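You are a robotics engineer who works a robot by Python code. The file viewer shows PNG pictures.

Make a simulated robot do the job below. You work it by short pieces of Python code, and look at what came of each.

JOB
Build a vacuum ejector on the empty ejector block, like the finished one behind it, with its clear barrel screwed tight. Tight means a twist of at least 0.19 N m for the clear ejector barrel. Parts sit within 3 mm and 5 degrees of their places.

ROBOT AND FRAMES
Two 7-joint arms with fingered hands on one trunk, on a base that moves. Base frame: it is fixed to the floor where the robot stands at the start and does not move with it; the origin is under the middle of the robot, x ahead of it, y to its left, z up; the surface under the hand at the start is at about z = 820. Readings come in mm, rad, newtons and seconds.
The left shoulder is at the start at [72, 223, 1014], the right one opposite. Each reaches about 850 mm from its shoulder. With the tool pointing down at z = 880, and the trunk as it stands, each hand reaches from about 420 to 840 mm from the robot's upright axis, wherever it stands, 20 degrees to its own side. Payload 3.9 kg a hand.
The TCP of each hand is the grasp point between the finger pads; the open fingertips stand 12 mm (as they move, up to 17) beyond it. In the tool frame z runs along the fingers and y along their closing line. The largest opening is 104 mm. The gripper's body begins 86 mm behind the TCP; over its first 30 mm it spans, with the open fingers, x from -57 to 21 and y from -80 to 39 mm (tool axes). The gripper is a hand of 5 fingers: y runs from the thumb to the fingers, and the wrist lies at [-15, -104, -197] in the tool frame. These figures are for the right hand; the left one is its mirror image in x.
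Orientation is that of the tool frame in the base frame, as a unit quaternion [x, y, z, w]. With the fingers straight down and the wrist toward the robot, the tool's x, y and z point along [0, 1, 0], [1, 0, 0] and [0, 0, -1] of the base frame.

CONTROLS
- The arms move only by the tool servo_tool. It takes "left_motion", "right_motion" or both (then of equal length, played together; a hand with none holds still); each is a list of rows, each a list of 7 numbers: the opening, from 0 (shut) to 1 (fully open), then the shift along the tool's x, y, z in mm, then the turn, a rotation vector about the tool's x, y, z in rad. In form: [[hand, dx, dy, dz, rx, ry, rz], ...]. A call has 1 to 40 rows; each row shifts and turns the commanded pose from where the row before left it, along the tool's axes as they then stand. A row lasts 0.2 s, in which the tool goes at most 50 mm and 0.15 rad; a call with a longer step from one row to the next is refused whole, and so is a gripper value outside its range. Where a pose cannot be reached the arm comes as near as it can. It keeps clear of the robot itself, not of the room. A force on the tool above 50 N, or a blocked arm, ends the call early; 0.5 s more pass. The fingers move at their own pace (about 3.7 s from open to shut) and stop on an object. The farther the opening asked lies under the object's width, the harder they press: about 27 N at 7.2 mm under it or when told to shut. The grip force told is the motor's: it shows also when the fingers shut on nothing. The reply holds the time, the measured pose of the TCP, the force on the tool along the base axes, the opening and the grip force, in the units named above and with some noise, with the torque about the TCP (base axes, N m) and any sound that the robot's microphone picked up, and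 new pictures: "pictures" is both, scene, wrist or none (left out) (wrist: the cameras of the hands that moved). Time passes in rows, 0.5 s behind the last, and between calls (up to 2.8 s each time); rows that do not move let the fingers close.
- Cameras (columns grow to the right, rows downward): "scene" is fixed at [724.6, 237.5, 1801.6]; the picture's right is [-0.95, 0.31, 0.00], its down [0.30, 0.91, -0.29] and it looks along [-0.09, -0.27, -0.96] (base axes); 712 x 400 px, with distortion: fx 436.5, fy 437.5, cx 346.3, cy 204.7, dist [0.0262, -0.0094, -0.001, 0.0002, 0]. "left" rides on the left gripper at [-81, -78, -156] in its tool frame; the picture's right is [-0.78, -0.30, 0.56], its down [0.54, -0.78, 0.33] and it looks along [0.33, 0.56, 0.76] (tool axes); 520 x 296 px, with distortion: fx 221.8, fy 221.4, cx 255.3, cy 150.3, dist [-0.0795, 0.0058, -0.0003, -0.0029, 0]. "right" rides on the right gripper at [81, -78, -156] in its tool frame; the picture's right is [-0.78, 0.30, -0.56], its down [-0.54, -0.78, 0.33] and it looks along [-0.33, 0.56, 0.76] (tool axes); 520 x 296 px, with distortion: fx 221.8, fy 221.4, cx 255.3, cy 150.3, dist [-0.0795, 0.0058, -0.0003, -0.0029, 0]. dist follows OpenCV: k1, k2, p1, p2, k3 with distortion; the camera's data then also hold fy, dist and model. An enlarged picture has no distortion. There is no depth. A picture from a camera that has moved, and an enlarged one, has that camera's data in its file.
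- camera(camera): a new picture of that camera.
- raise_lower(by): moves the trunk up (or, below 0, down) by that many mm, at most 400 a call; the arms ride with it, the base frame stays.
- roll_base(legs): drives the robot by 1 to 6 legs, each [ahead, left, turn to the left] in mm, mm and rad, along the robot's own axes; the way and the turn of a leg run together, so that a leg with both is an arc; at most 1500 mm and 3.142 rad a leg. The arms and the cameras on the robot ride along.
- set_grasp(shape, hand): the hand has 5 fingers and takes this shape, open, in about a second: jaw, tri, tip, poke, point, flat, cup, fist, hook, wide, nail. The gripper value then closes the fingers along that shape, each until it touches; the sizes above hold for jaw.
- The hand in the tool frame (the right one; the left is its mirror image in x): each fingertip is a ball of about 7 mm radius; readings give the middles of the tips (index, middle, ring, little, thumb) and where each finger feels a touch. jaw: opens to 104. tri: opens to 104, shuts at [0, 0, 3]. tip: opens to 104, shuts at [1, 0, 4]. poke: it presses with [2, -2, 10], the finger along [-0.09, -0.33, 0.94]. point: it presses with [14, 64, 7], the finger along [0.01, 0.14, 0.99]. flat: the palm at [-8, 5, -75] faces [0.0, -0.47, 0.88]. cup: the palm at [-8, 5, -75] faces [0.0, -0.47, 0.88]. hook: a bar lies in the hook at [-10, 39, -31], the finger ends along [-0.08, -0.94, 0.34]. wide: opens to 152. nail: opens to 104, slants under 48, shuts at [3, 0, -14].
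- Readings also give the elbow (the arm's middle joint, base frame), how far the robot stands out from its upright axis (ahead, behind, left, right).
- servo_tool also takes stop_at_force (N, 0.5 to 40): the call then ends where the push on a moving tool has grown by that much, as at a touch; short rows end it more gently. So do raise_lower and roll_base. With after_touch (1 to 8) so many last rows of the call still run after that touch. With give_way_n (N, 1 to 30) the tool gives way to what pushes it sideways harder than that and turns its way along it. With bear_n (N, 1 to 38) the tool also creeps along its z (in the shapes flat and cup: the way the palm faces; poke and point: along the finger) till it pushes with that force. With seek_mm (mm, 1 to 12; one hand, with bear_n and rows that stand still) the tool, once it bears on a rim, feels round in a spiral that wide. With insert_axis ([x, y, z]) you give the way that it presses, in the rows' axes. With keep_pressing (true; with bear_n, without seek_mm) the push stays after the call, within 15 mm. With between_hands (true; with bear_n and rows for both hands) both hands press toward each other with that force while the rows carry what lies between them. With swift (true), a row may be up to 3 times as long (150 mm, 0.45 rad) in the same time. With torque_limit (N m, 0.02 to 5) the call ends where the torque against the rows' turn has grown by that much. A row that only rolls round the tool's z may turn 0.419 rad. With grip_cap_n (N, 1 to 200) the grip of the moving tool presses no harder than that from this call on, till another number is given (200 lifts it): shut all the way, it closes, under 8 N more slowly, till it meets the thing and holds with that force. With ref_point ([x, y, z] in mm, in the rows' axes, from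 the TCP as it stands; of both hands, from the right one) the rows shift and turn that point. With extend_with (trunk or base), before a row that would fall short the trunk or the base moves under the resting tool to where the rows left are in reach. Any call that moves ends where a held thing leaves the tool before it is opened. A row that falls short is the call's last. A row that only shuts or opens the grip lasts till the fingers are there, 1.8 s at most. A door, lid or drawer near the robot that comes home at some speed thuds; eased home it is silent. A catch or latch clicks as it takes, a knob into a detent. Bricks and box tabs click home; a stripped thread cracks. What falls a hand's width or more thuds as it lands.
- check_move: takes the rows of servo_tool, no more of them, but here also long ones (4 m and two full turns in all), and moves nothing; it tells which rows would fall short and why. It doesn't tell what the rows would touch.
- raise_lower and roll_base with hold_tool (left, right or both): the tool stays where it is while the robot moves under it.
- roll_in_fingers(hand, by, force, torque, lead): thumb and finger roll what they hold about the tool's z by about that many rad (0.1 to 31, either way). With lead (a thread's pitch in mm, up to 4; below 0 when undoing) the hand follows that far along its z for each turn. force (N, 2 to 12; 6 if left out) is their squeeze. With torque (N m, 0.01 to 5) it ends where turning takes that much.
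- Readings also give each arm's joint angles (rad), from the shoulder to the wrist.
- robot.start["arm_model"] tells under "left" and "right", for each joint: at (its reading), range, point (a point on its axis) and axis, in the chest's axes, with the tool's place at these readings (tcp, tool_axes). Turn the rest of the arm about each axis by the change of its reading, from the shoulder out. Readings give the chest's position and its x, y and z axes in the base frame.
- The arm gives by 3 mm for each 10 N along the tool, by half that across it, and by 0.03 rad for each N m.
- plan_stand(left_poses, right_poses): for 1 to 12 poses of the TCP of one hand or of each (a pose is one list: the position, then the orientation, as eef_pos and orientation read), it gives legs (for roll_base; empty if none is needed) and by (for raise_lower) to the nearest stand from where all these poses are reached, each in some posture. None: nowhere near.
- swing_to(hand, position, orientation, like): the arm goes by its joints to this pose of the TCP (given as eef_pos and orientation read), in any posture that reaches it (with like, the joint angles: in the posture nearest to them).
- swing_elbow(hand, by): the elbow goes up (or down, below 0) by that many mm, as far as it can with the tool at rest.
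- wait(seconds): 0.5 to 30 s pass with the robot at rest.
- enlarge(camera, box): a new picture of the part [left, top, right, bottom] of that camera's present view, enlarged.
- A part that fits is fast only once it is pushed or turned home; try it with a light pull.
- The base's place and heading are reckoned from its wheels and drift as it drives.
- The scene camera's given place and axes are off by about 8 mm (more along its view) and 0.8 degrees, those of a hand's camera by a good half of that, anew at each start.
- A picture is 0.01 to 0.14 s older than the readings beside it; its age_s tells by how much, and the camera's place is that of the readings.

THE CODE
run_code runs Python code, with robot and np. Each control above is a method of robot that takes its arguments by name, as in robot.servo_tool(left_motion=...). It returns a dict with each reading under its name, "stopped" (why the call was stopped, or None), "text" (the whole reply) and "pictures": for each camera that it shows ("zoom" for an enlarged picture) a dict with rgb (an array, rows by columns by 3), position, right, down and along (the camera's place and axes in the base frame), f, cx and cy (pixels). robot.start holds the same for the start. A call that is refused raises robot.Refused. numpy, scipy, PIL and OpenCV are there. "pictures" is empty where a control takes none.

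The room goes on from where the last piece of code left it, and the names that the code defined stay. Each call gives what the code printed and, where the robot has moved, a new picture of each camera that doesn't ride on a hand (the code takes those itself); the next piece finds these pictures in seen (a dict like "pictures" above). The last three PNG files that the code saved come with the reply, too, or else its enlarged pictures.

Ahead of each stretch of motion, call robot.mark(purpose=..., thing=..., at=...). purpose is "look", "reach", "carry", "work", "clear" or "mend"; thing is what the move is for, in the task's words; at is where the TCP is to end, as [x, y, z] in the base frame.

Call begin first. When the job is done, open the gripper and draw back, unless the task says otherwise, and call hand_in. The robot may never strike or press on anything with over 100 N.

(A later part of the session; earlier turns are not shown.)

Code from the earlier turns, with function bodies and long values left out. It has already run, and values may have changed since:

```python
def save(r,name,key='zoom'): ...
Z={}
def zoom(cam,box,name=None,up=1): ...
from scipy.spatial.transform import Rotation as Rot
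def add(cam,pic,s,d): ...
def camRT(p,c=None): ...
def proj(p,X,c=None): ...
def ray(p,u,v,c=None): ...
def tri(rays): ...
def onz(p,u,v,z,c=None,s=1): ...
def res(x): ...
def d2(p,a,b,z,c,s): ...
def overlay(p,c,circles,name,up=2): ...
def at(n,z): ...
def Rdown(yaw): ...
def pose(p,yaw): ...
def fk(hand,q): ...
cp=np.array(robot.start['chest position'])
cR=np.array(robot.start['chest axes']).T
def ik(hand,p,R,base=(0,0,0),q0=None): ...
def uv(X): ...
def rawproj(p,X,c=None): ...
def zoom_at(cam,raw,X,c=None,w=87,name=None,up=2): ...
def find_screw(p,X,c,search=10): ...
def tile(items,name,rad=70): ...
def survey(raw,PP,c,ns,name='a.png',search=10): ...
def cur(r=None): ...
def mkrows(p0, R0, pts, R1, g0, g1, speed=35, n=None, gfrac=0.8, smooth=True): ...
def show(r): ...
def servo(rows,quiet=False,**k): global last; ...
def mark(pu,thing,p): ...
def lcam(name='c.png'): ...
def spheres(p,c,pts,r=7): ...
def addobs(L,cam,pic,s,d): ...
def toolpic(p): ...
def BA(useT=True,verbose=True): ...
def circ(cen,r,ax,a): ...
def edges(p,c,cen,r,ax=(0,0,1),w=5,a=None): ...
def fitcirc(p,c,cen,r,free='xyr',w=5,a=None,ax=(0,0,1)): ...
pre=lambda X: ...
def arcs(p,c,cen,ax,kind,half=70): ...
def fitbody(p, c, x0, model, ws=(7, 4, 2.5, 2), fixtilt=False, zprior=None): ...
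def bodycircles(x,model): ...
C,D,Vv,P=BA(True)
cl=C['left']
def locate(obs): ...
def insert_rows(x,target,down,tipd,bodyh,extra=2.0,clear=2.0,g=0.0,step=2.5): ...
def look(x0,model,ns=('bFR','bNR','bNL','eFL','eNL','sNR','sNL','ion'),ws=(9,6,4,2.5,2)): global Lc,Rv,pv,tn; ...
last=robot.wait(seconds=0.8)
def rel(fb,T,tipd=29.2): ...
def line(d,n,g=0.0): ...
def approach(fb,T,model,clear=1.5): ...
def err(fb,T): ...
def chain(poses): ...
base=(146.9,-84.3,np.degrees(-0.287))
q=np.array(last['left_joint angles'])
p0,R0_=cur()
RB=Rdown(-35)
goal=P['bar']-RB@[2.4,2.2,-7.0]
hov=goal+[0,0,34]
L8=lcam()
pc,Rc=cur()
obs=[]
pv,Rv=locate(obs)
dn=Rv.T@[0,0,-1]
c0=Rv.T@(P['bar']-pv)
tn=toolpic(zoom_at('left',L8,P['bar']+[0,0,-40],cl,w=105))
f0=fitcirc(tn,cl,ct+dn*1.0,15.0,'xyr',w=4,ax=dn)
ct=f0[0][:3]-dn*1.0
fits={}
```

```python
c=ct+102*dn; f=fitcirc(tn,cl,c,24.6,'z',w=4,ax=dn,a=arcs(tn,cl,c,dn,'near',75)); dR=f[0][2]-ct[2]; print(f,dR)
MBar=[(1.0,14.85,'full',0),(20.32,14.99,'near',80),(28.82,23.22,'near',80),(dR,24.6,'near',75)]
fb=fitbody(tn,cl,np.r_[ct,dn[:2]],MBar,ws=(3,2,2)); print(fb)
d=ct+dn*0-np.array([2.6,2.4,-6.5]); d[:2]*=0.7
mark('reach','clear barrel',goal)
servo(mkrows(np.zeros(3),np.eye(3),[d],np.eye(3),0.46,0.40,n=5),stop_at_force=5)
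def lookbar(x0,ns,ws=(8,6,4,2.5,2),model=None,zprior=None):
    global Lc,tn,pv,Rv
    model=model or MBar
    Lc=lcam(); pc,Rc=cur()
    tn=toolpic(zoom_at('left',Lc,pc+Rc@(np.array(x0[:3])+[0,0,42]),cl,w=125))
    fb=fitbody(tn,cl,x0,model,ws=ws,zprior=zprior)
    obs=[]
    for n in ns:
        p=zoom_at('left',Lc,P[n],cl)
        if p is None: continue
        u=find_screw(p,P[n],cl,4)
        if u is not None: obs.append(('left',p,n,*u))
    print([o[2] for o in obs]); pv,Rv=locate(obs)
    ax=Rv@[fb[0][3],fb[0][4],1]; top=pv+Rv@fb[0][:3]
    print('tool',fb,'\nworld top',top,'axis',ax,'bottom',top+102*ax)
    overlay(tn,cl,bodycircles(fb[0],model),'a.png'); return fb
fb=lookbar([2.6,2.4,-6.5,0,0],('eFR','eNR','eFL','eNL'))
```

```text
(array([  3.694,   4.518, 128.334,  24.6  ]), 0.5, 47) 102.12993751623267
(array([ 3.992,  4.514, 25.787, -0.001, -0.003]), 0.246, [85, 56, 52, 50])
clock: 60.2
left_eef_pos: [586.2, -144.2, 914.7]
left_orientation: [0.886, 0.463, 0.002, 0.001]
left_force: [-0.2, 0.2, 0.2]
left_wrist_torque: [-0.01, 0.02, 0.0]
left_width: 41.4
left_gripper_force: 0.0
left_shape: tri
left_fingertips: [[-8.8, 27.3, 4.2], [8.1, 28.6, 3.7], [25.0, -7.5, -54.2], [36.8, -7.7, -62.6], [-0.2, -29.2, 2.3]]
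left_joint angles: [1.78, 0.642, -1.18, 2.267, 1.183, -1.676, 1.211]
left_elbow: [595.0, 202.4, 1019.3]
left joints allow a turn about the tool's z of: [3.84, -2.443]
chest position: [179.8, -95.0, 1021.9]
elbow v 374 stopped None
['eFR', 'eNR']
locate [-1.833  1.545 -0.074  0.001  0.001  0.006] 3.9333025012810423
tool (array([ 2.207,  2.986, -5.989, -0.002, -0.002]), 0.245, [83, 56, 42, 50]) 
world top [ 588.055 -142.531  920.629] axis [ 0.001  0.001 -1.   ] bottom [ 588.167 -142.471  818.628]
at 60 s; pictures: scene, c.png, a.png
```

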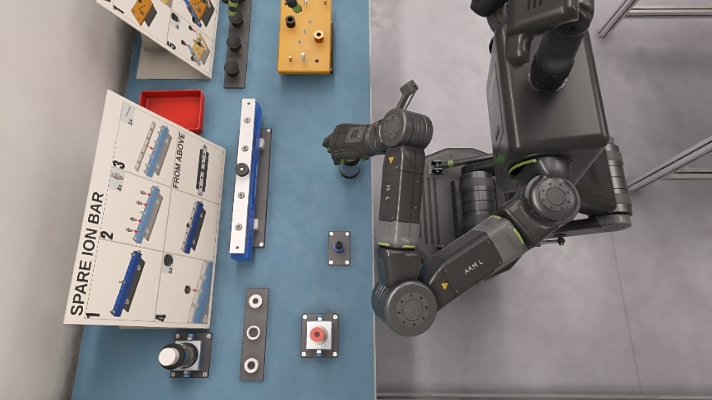

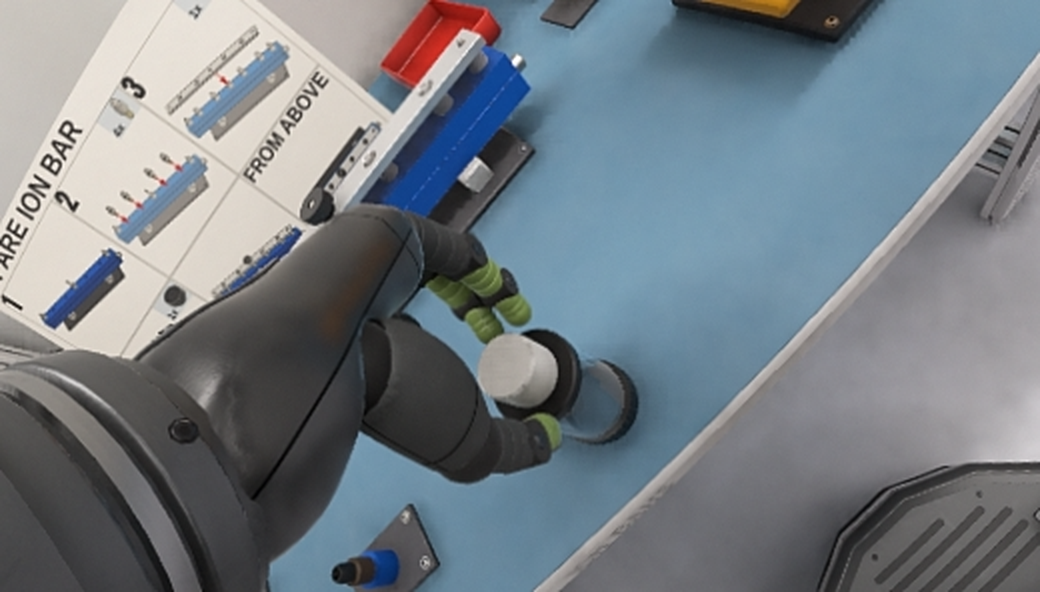

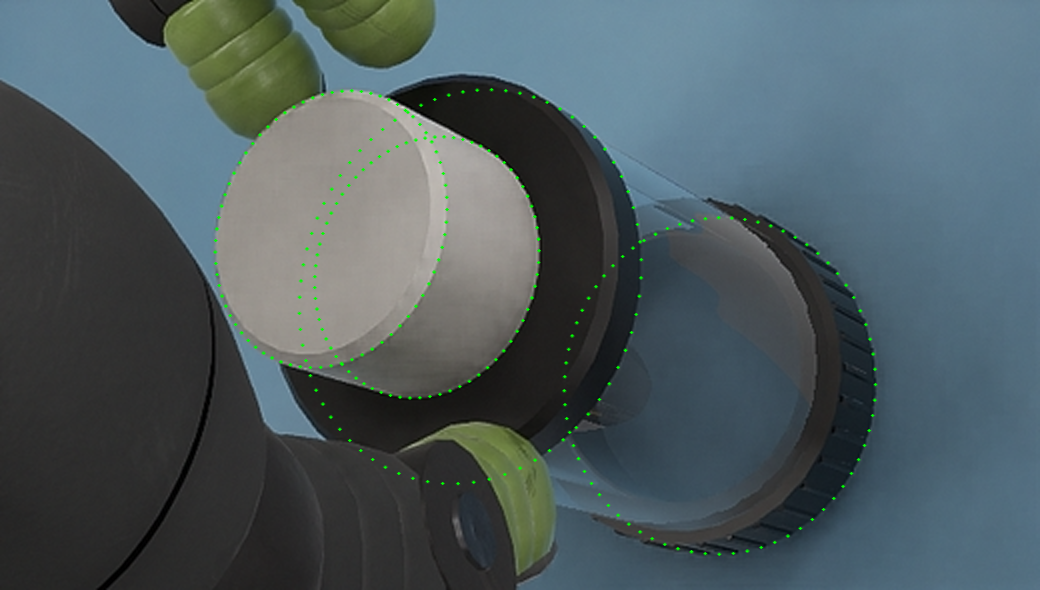

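```python
servo([[0,0,0,0,0,0,0]]*5,grip_cap_n=12)
fb=lookbar(fb[0],('eFR','eNR'))
if last['left_gripper_force']>9 and np.abs(fb[0][3:]).max()<0.03:
    RS=Rdown(25); x=fb[0]; bot=x[:3]+102*np.array([x[3],x[4],1])
    p0=pv.copy(); goal=np.array([764.3,207.9,932.0])-RS@bot
    mark('carry','clear barrel',goal)
    rows=mkrows(p0,RB,[p0+[0,0,45],p0+[10,20,128],goal+[-15,-30,16],goal],RS,0,0,speed=34)+line([0,0,0],1)
    print(robot.check_move(left_motion=rows)['text'],len(rows))
    servo(rows)
    fb=lookbar(fb[0],('bFR','bNR','bNL','eFL','eNL','eFR','sNR','sNL','ion'))
```

```text
clock: 62.6
left_eef_pos: [586.4, -144.1, 914.6]
left_orientation: [0.886, 0.463, 0.002, 0.001]
left_force: [-0.1, -0.7, -0.2]
left_mean force: [0.18, -0.03, 0.22]
left_wrist_torque: [-0.03, 0.0, 0.0]
left_width: 20.6
left_gripper_force: 11.0
left_shape: tri
left_fingertips: [[-8.3, 15.7, 3.4], [8.8, 17.0, 4.0], [25.6, -5.1, -64.4], [37.2, -5.7, -70.5], [0.0, -20.3, 2.9]]
left_touch: [[-6.1, 13.0, 4.0], [8.3, 13.5, 3.9], -, -, [-0.5, -15.0, 2.5]]
left_joint angles: [1.78, 0.644, -1.18, 2.267, 1.183, -1.676, 1.211]
left_elbow: [595.0, 202.4, 1019.3]
left joints allow a turn about the tool's z of: [3.84, -2.443]
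chest position: [179.9, -95.0, 1021.9]
elbow v 374 stopped None
['eFR', 'eNR']
locate [-1.839  1.463 -0.021  0.001  0.001  0.006] 3.9179643922483636
tool (array([ 2.935,  1.879, -6.143, -0.009, -0.001]), 0.225, [74, 37, 47, 49]) 
world top [ 587.748 -141.287  920.735] axis [-0.002 -0.006 -1.   ] bottom [ 587.594 -141.9    818.733]
every row is in reach
left fingertips at the last pose, as now bent (base frame): [[784.0, 203.0, 1023.0], [777.0, 219.0, 1023.0], [751.0, 225.0, 1092.0], [746.0, 236.0, 1097.0], [747.0, 195.0, 1024.0]] 23
clock: 67.9
left_eef_pos: [765.1, 204.5, 1027.1]
left_orientation: [0.541, 0.841, -0.001, 0.001]
left_force: [-0.8, -0.9, -0.5]
left_wrist_torque: [-0.02, -0.01, 0.0]
left_width: 20.4
left_gripper_force: 11.6
left_shape: tri
left_fingertips: [[-8.3, 15.7, 3.4], [8.8, 17.0, 4.0], [25.2, -4.8, -66.0], [37.2, -5.7, -70.5], [0.0, -20.3, 2.9]]
left_touch: [[-6.1, 11.7, 3.5], [7.5, 13.1, 4.0], -, -, [0.1, -15.0, 2.5]]
left_joint angles: [2.224, 1.22, -1.421, 1.726, 1.185, -1.833, 1.054]
left_elbow: [479.8, 360.7, 1073.7]
left joints allow a turn about the tool's z of: [2.269, -1.396]
chest position: [182.3, -94.6, 1021.8]
elbow v 490 stopped None
['bFR', 'bNR', 'bNL', 'eFL', 'eNL', 'eFR', 'sNR', 'sNL', 'ion']
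locate [ 2.011 -0.001  0.217  0.     0.001  0.006] 3.3570951224571477
tool (array([ 2.532,  1.607, -6.584,  0.018,  0.002]), 0.227, [78, 39, 47, 43]) 
world top [ 767.511  207.487 1033.894] axis [-0.006  0.015 -1.   ] bottom [766.85  209.031 931.89 ]
at 68 s; pictures: scene, c.png, a.png
```

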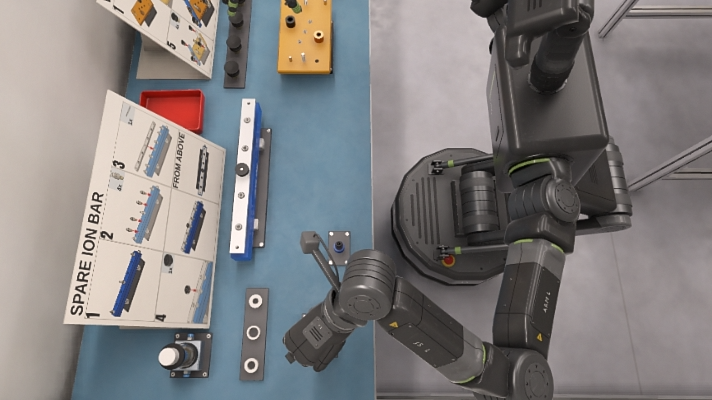

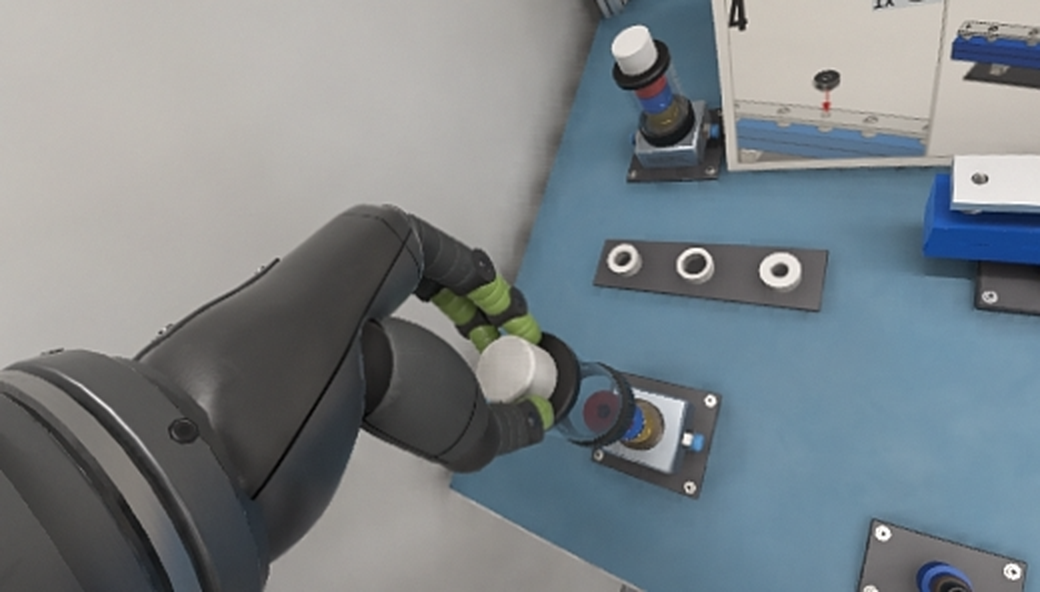

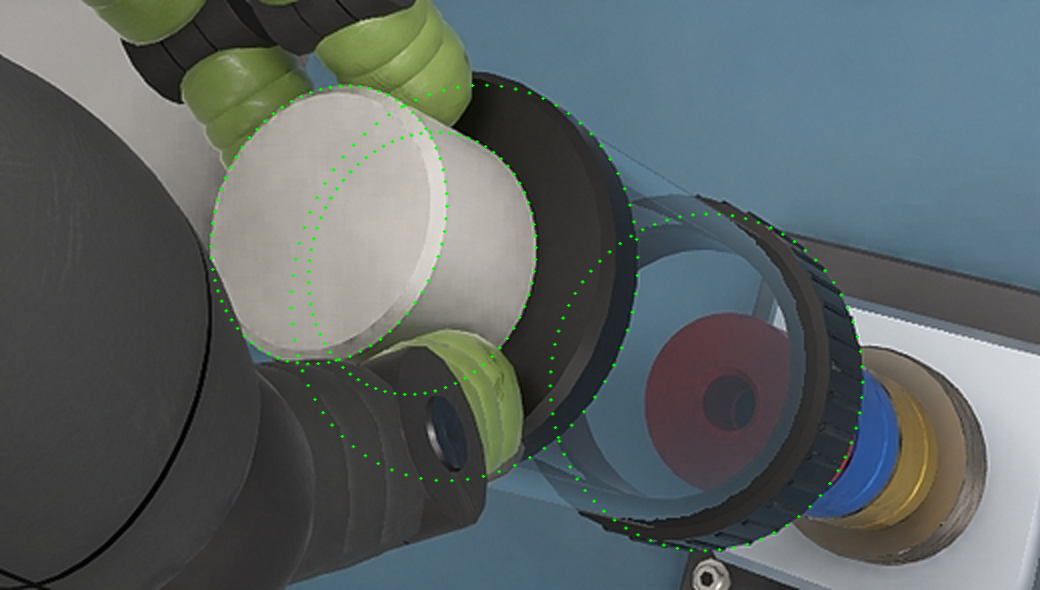

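```python
AX=np.array([764.35,207.9]); SC=('bFR','bNR','bNL','eFL','eNL','eFR','sNR','sNL','ion')
def baralign(fb,z,gain=1.0):
    x=fb[0]; ax=np.array([x[3],x[4],1]); ax/=np.linalg.norm(ax); dn=Rv.T@[0,0,-1]; bt=Rv.T@(np.r_[AX,z]-pv)
    R1=Rot.from_rotvec(np.cross(ax,dn)).as_matrix(); bot=x[:3]+102*ax
    e=bt-bot; h=e@dn; bt=bot+h*dn+gain*(e-h*dn)
    return bt-R1@bot,R1,R1.T@dn
p1,R1,d1=baralign(fb,925,0.85)
mark('carry','clear barrel',[764,205,961])
rows=mkrows(np.zeros(3),np.eye(3),[p1],R1,0,0,n=2)+line(d1*58.5,12)
servo(rows,stop_at_force=3)
fb=lookbar(fb[0],SC)
```

```text
clock: 71.1
left_eef_pos: [763.6, 205.6, 961.0]
left_orientation: [0.538, 0.843, -0.006, 0.007]
left_force: [0.1, -0.4, -1.3]
left_wrist_torque: [0.03, -0.02, 0.0]
left_width: 20.4
left_gripper_force: 11.5
left_shape: tri
left_fingertips: [[-8.3, 15.7, 3.4], [8.8, 17.0, 4.0], [25.2, -4.8, -66.0], [37.2, -5.7, -70.5], [0.0, -20.3, 2.9]]
left_touch: [[-6.0, 11.7, 4.5], [7.9, 12.6, 4.6], -, -, [0.0, -15.1, 2.7]]
left_joint angles: [2.091, 1.316, -1.443, 1.854, 1.148, -1.705, 1.148]
left_elbow: [462.4, 378.9, 1047.2]
left joints allow a turn about the tool's z of: [2.443, -1.745]
chest position: [182.3, -94.5, 1021.8]
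elbow v 502 stopped None
['bFR', 'bNR', 'bNL', 'eFL', 'sNR', 'sNL', 'ion']
locate [ 1.359 -1.009  1.317  0.001 -0.     0.003] 3.4381072143523053
tool (array([ 2.544,  1.627, -6.541,  0.02 ,  0.001]), 0.248, [76, 39, 46, 52]) 
world top [765.32  207.695 968.808] axis [-0.002  0.002 -1.   ] bottom [765.13  207.865 866.788]
at 71 s; pictures: scene, c.png, a.png
```

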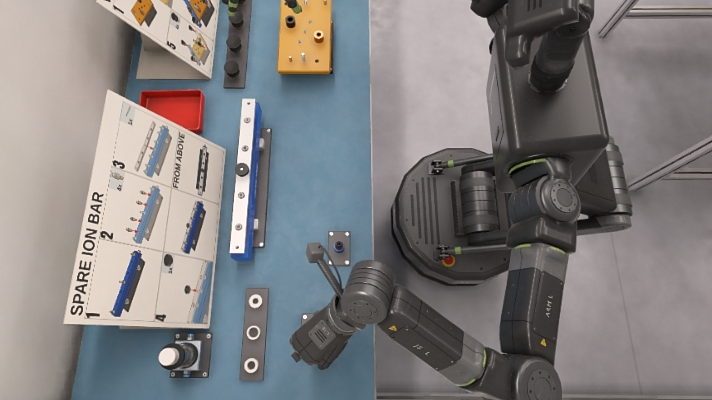

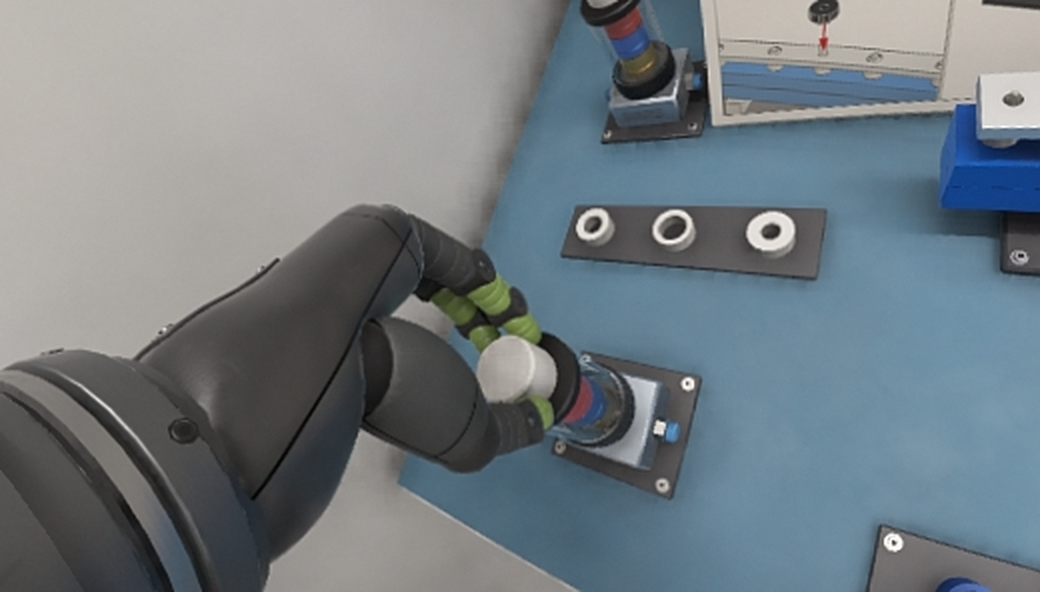

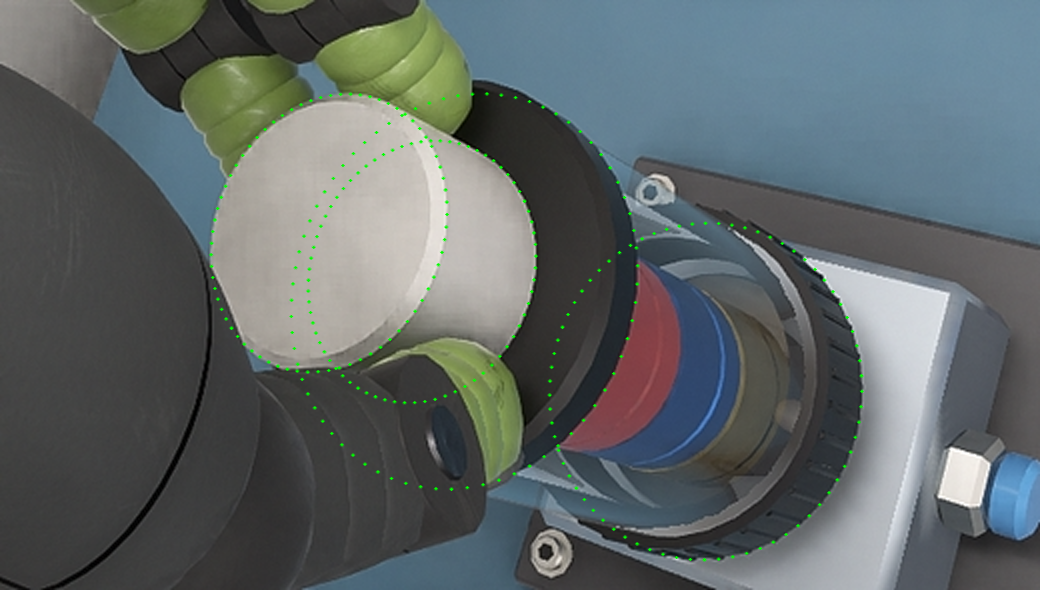

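```python
dn=Rv.T@[0,0,-1]; e=Rv.T@[-0.5,0,0]
mark('carry','clear barrel',[764,205,951])
servo(line(dn*2.5+e,1)+line(dn*12,8),stop_at_force=4)
fb=lookbar(fb[0],SC)
```

```text
clock: 73.5
left_eef_pos: [761.6, 204.9, 952.4]
left_orientation: [0.538, 0.843, -0.006, 0.007]
left_force: [0.4, 1.4, -0.1]
left_wrist_torque: [-0.02, 0.02, 0.04]
left_width: 20.5
left_gripper_force: 12.0
left_shape: tri
left_fingertips: [[-8.4, 14.7, 4.1], [7.9, 17.4, 2.8], [25.2, -4.8, -66.0], [37.2, -5.7, -70.5], [0.0, -20.3, 2.9]]
left_touch: [[-6.0, 12.0, 3.7], [6.2, 13.1, 2.8], -, -, [-0.7, -16.3, 3.2]]
left_joint angles: [2.068, 1.326, -1.445, 1.869, 1.14, -1.688, 1.164]
left_elbow: [458.1, 379.8, 1041.8]
left joints allow a turn about the tool's z of: [2.443, -1.745]
chest position: [182.1, -94.5, 1021.8]
stopped in row 9 (left hand): the force on the tool changed by as much as was asked; the commanded pose now lies on the row's line, as far along as the tool got
elbow v 501 stopped stopped in row 9 (left hand): the force on the tool changed by as much as was asked; the commanded pose now lies on the row's line, as far along as the tool got
['bFR', 'bNR', 'bNL', 'eFL', 'sNR', 'sNL', 'ion']
locate [ 2.482 -0.595  0.358  0.     0.001  0.004] 3.6477831360127
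tool (array([ 2.288,  1.272, -6.899,  0.02 ,  0.004]), 0.247, [79, 40, 46, 52]) 
world top [764.23  207.036 959.612] axis [ 0.     0.002 -1.   ] bottom [764.239 207.277 857.591]
at 73 s; pictures: scene, c.png, a.png
```

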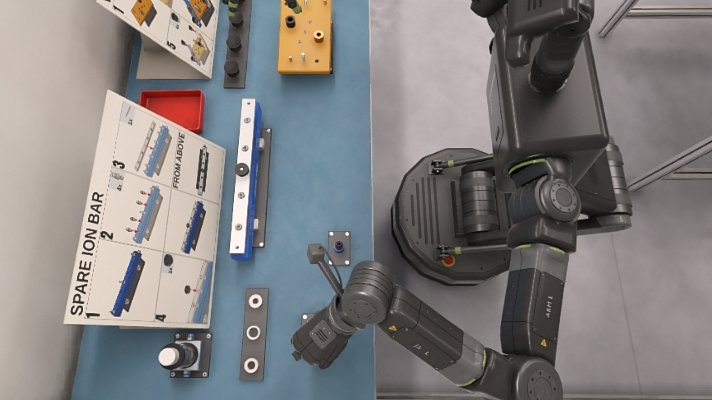

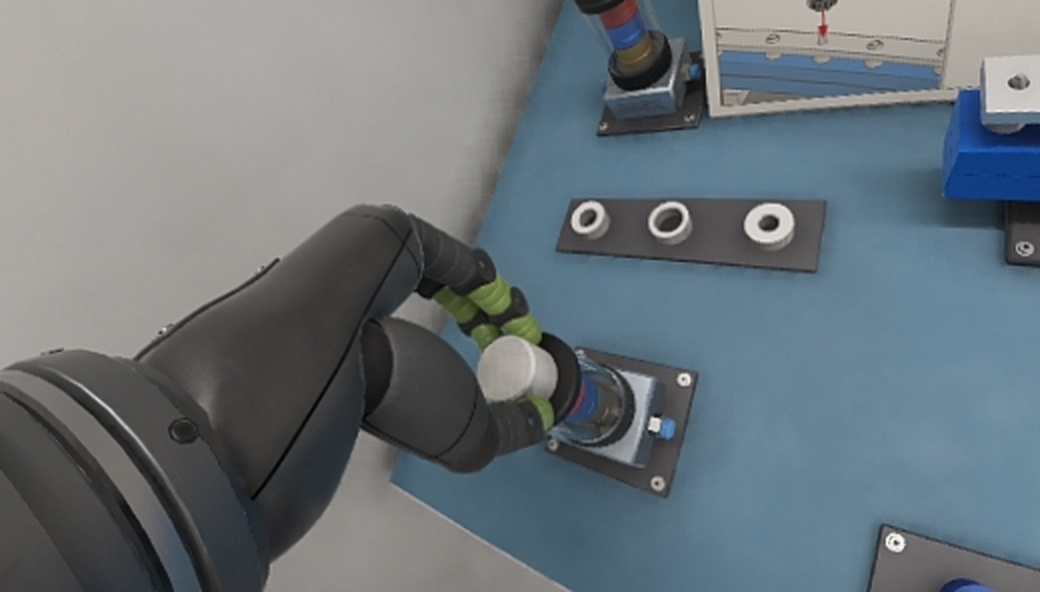

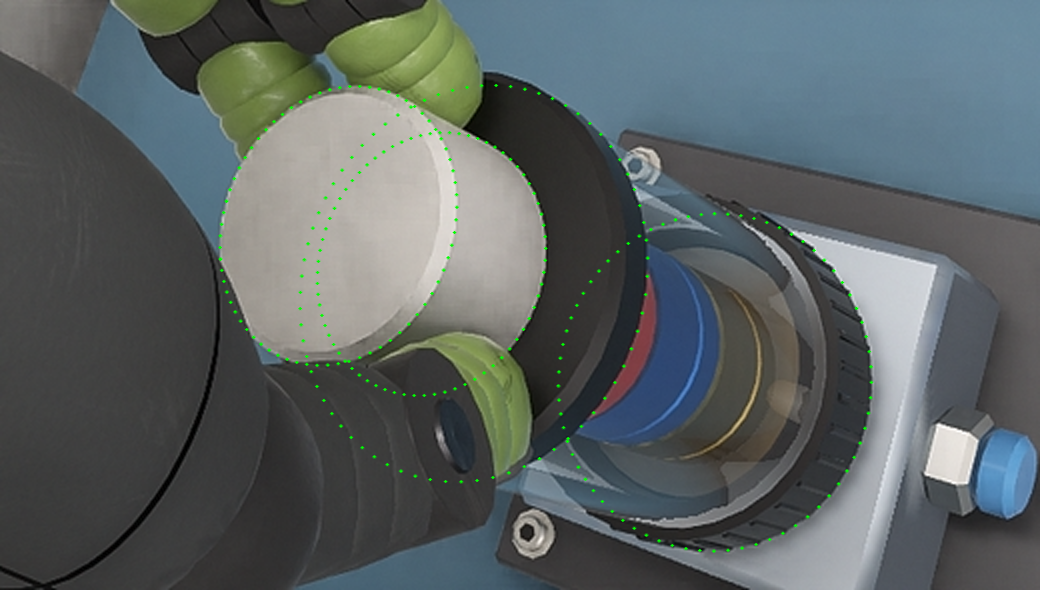

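```python
dn=Rv.T@[0,0,-1]
mark('work','clear barrel',pv-[0,0,0.7])
rows=[[0,0,0,0]+[float(v) for v in dn*a] for a in [0.08,0.12]+[0.145]*8+[0.1]]
servo(rows,bear_n=3,torque_limit=0.15)
def yawof(): R=cur()[1]; return np.degrees(np.arctan2(R[1,1],R[0,1]))
print('yaw',yawof())
fb=lookbar(fb[0],SC+('bFL',))
```

```text
clock: 76.2
left_eef_pos: [760.7, 203.6, 953.4]
left_orientation: [0.963, 0.269, -0.008, 0.002]
left_force: [-3.6, 0.5, 1.8]
left_wrist_torque: [0.05, 0.02, 0.04]
left_width: 20.0
left_gripper_force: 11.7
left_shape: tri
left_fingertips: [[-9.1, 15.8, 3.7], [8.6, 15.9, 3.2], [25.2, -4.8, -66.0], [37.2, -5.7, -70.5], [-2.2, -21.0, 3.3]]
left_touch: [[-6.9, 12.2, 4.1], [7.1, 12.3, 3.0], -, -, [-2.3, -15.9, 3.5]]
left_joint angles: [1.927, 1.353, -1.297, 1.438, 1.932, -1.457, -0.586]
left_elbow: [455.4, 385.5, 1031.9]
left joints allow a turn about the tool's z of: [1.047, -3.142]
chest position: [181.9, -93.3, 1022.5]
elbow v 506 stopped None
yaw -58.7863526065154
['bFR', 'bNR', 'bNL', 'eFL', 'eNL', 'ion', 'bFL']
locate [ 0.937  4.199 -0.428  0.001 -0.     0.002] 5.960633659466354
tool (array([ 1.595,  0.812, -6.769,  0.018,  0.001]), 0.229, [73, 37, 45, 52]) 
world top [763.517 207.983 959.714] axis [ 0.002  0.002 -1.   ] bottom [763.687 208.17  857.697]
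at 76 s; pictures: scene, c.png, a.png
```

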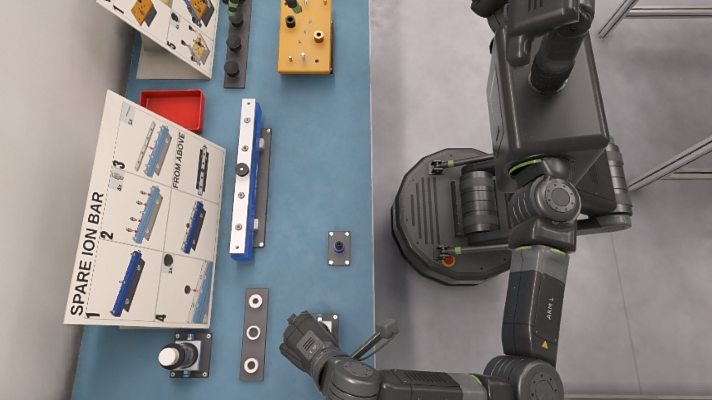

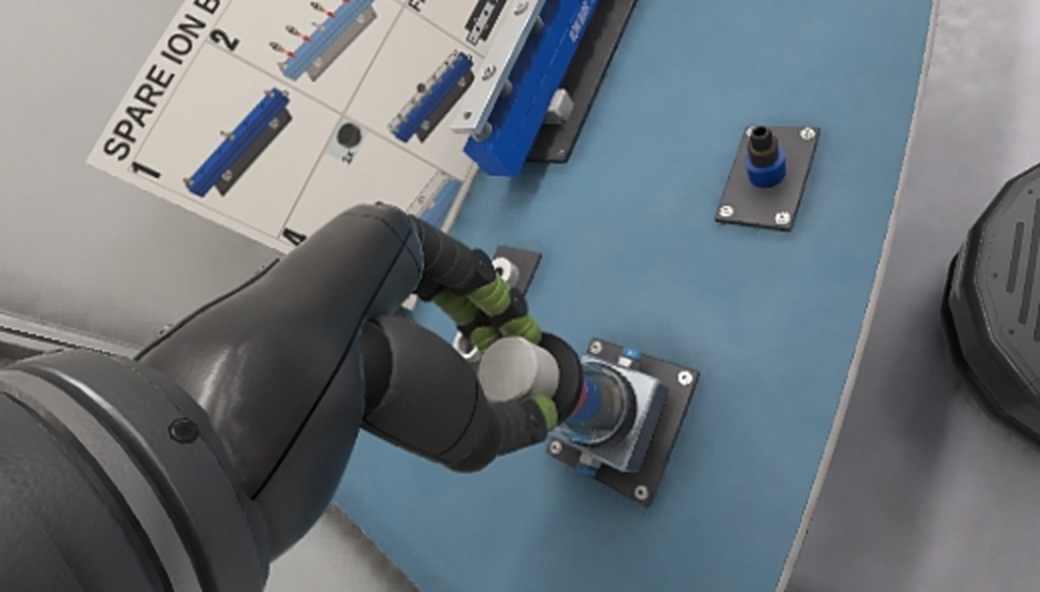

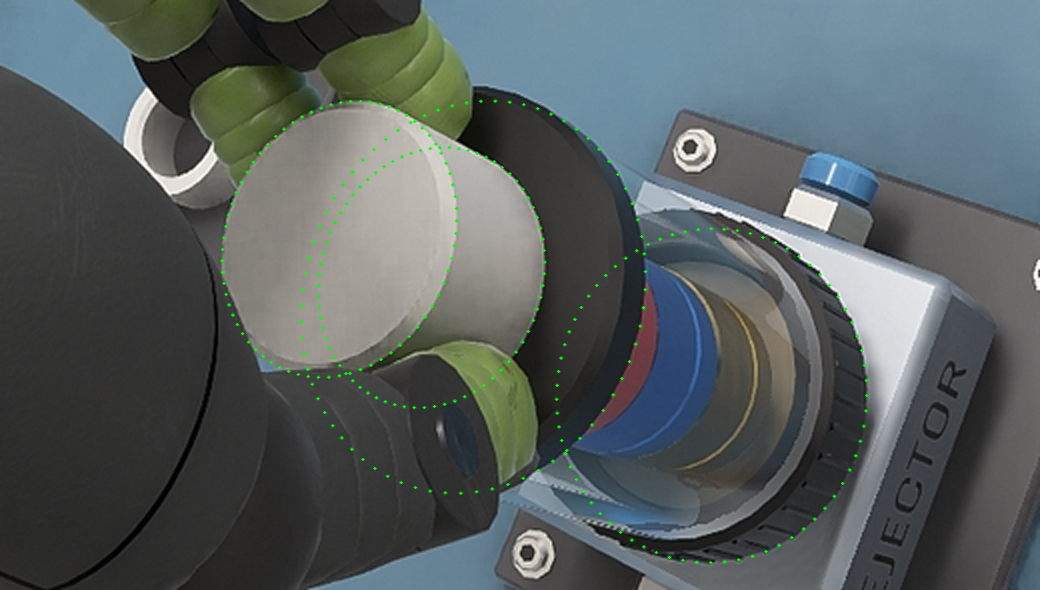

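```python
GT=np.array([2.4,1.6,-6.6])   # barrel top in the hand camera's tool coordinates for an even grip
def back(yaw,top):
    global fb
    mark('work','clear barrel',np.r_[AX,top-7])
    servo([[0.38,0,0,-0.8,0,0,0]],quiet=True)
    R1=Rdown(yaw); dn=Rv.T@[0,0,-1]; Rl=Rot.from_rotvec(np.cross([0,0,1],dn)).as_matrix()
    a=Rot.from_matrix((Rv@Rl).T@R1).as_rotvec()[2]
    sh=fb[0][:3]-GT; sh[:2]=0
    rows=[[0.38]+[float(v) for v in sh]+[float(v) for v in Rot.from_matrix(Rl@Rot.from_euler('z',-0.12).as_matrix()).as_rotvec()]]
    n=int(np.ceil(abs(a+0.24)/0.33)); rows+=[[0.38,0,0,0,0,0,float((a+0.24)/n)]]*n+[[0.38,0,0,0,0,0,-0.12]]
    print('open',last['left_width'])
    if last['left_width']<33: rows=[[0.38,0,0,0,0,0,0]]+rows
    servo(rows,quiet=True); print('yaw',yawof(),last['left_force'],last['left_eef_pos'],last['stopped'])
    fb=lookbar(np.r_[GT,0,0],SC,ws=(12,8,6,4,2.5,2))
back(45,959.6)
```

```text
open 40.6
yaw 44.97181521768434 [1.2, 0.3, 0.3] [761.9, 204.4, 952.9] None
['bFR', 'bNR']
locate [ 3.885 -0.689  0.044 -0.001 -0.002  0.001] 4.60066904115814
tool (array([ 3.654,  1.504, -6.597,  0.002, -0.001]), 0.25, [81, 56, 41, 52]) 
world top [764.24  207.369 959.528] axis [ 0.002 -0.001 -1.   ] bottom [764.445 207.251 857.529]
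at 80 s; pictures: scene, c.png, a.png
```

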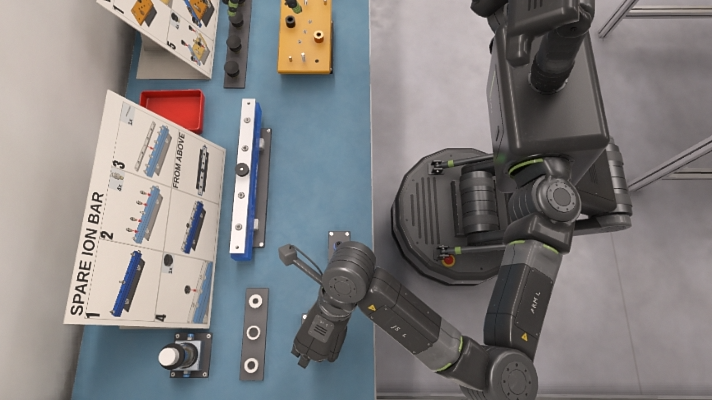

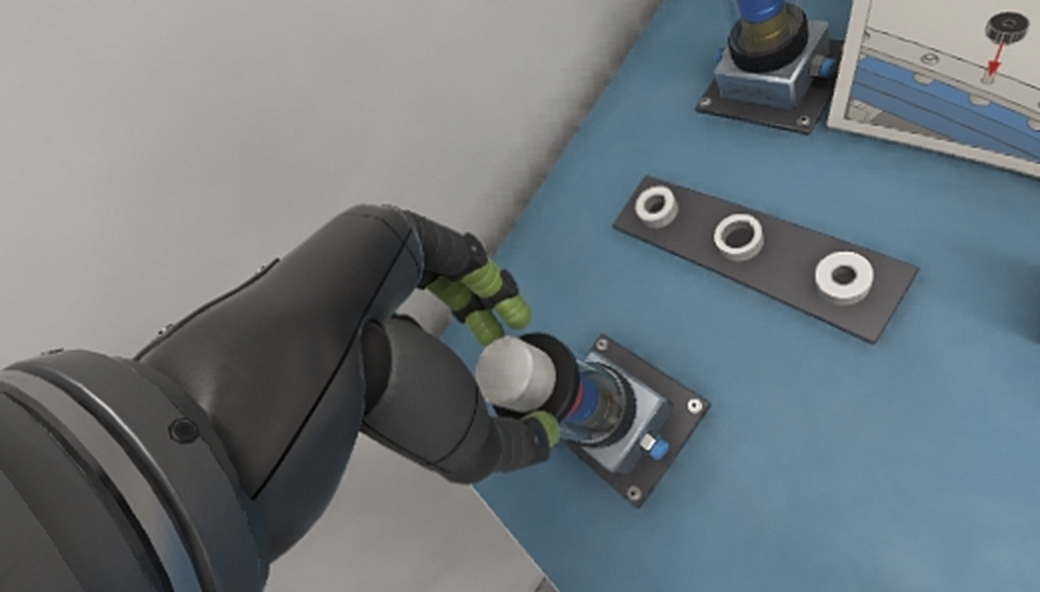

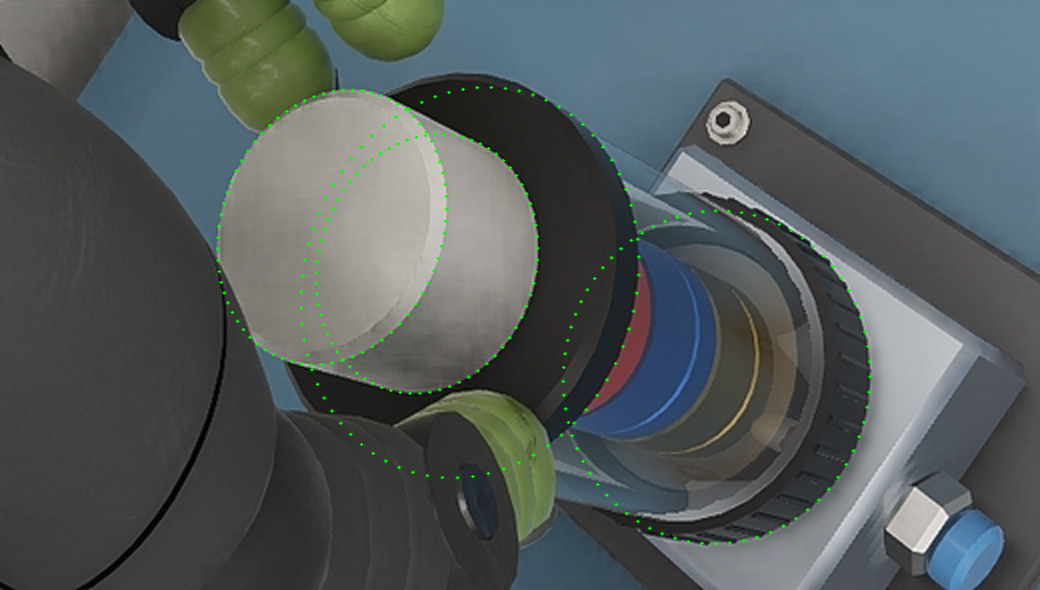

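```python
_fs=find_screw
def find_screw(p,X,c,search=10): return _fs(p,X,c,max(search,7))
def grip(sh=(0,0,0),cap=12):
    servo([[0]+[float(v) for v in sh]+[0,0,0]]+[[0,0,0,0,0,0,0]]*(3 if np.any(sh) else 2),grip_cap_n=cap,quiet=True)
    print('grip',last['left_gripper_force'],last['left_width'],last['left_force'],last['left_wrist_torque'])
def stroke(total=1.75,rate=0.2,limit=0.15):
    global fb
    n=int(np.ceil((total-0.2)/rate)); rows=[[0,0,0,0,0,0,float(a)] for a in [0.1]+[(total-0.2)/n]*n+[0.1]]
    r=servo(rows,bear_n=3,torque_limit=limit,quiet=True)
    print('yaw',round(yawof(),1),'F',r['left_force'],'T',r['left_wrist_torque'],'pos',r['left_eef_pos'],'grip',r['left_gripper_force'],'elbow v',round(uv(r['left_elbow'])[1]),r['stopped'])
    print([l for l in r['text'].split('\n') if not l.startswith(('left_','right_','chest','clock','stands','robot x','trunk'))])
    fb=lookbar(fb[0],SC+('bFL',))
mark('work','clear barrel',np.r_[AX,952])
grip(Rv.T@[-1.2,0.6,0]); stroke()
```

```text
grip 10.6 24.7 [-1.1, 0.2, -0.5] [-0.02, 0.01, -0.02]
yaw -55.4 F [-3.2, -0.2, 3.2] T [0.03, 0.04, 0.03] pos [760.8, 204.6, 950.6] grip 12.2 elbow v 508 None
["left joints allow a turn about the tool's z of: [1.047, -3.142]"]
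['bFR', 'bNR', 'bNL', 'eFL', 'eNL', 'sNR', 'ion', 'bFL']
locate [-0.374  3.937  0.707 -0.001 -0.001  0.004] 6.34476264288229
tool (array([ 2.413,  2.222, -7.833, -0.   ,  0.001]), 0.237, [75, 38, 48, 52]) 
world top [763.671 208.077 959.142] axis [ 0.001  0.    -1.   ] bottom [763.77  208.105 857.142]
at 83 s; pictures: scene, c.png, a.png
```

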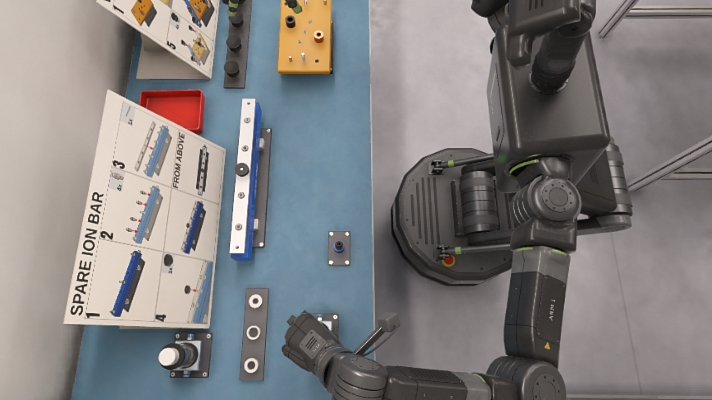

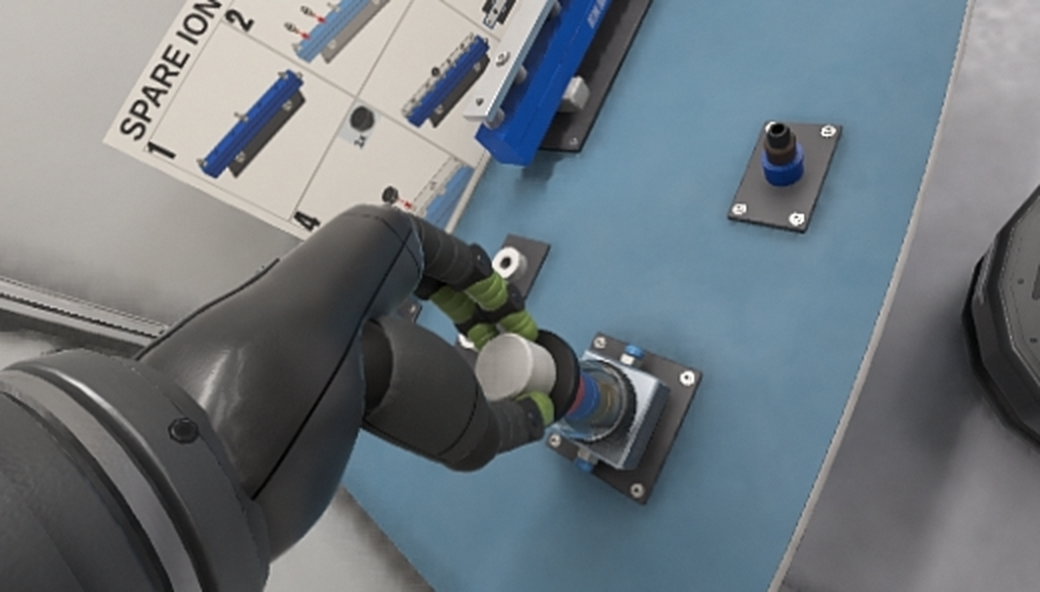

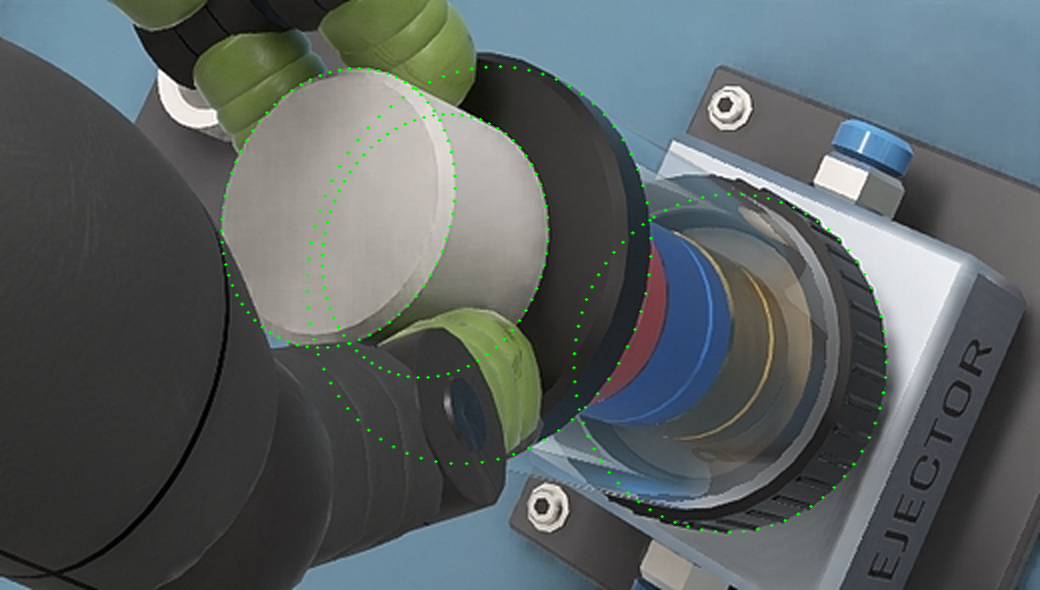

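```python
def cycle(y0=80,y1=-55,shw=(0,0,0),rate=0.22,limit=0.15):
    top=(pv+Rv@fb[0][:3])[2]
    mark('work','clear barrel',np.r_[AX,top-7.5])
    a=-np.radians(y0-yawof()); sh=Rv.T@np.array(shw,float)+[0,0,fb[0][2]-GT[2]-0.8]
    n=int(np.ceil(abs(a+0.26)/0.36))
    rows=[[0.38,0,0,0,0,0,0],[0.38]+[float(v) for v in sh]+[0,0,-0.13]]+[[0.38,0,0,0,0,0,float((a+0.26)/n)]]*n+[[0.38,0,0,0,0,0,-0.13]]+[[0,0,0,0,0,0,0]]*3
    r=servo(rows,grip_cap_n=12,quiet=True); print('regrip',round(yawof(),1),r['left_gripper_force'],r['left_width'],r['left_force'],r['left_wrist_torque'],r['stopped'])
    if r['stopped'] or np.linalg.norm(r['left_force'])>8: return False
    stroke(np.radians(y0-y1),rate,limit)
    return last['stopped'] is None
ok=cycle(shw=(-0.6,0,0))
if ok: ok=cycle()
```

```text
regrip 80.2 12.3 24.3 [0.4, -0.4, -0.1] [0.01, 0.0, -0.01] None
yaw -55.1 F [-2.2, 3.2, 3.4] T [0.05, 0.03, 0.05] pos [760.1, 205.2, 951.2] grip 11.6 elbow v 507 None
["left joints allow a turn about the tool's z of: [1.222, -3.142]"]
['bFR', 'bNR', 'bNL', 'eFL', 'eNL', 'sNR', 'ion', 'bFL']
locate [ 0.556  3.787  0.077  0.003 -0.001  0.005] 6.655088104369927
tool (array([ 1.891,  2.678, -7.182, -0.005,  0.001]), 0.232, [73, 38, 47, 50]) 
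world top [763.717 207.847 958.466] axis [ 0.001  0.002 -1.   ] bottom [763.786 208.098 856.465]
regrip 80.1 11.8 22.8 [0.3, 1.8, 1.1] [-0.01, -0.03, -0.02] None
yaw -55.1 F [-0.5, -0.1, 3.2] T [-0.04, -0.02, 0.03] pos [760.9, 204.4, 949.3] grip 12.0 elbow v 507 None
["left joints allow a turn about the tool's z of: [1.222, -3.142]"]
['bFR', 'bNR', 'bNL', 'eFL', 'eNL', 'sNR', 'ion', 'bFL']
locate [ 0.033  3.279  0.878 -0.    -0.001  0.005] 6.317761755514082
tool (array([ 2.388,  1.209, -7.919, -0.003,  0.001]), 0.244, [80, 41, 49, 46]) 
world top [763.546 208.045 958.109] axis [ 0.002  0.001 -1.   ] bottom [763.745 208.103 856.109]
at 100 s; pictures: scene, c.png, a.png
```

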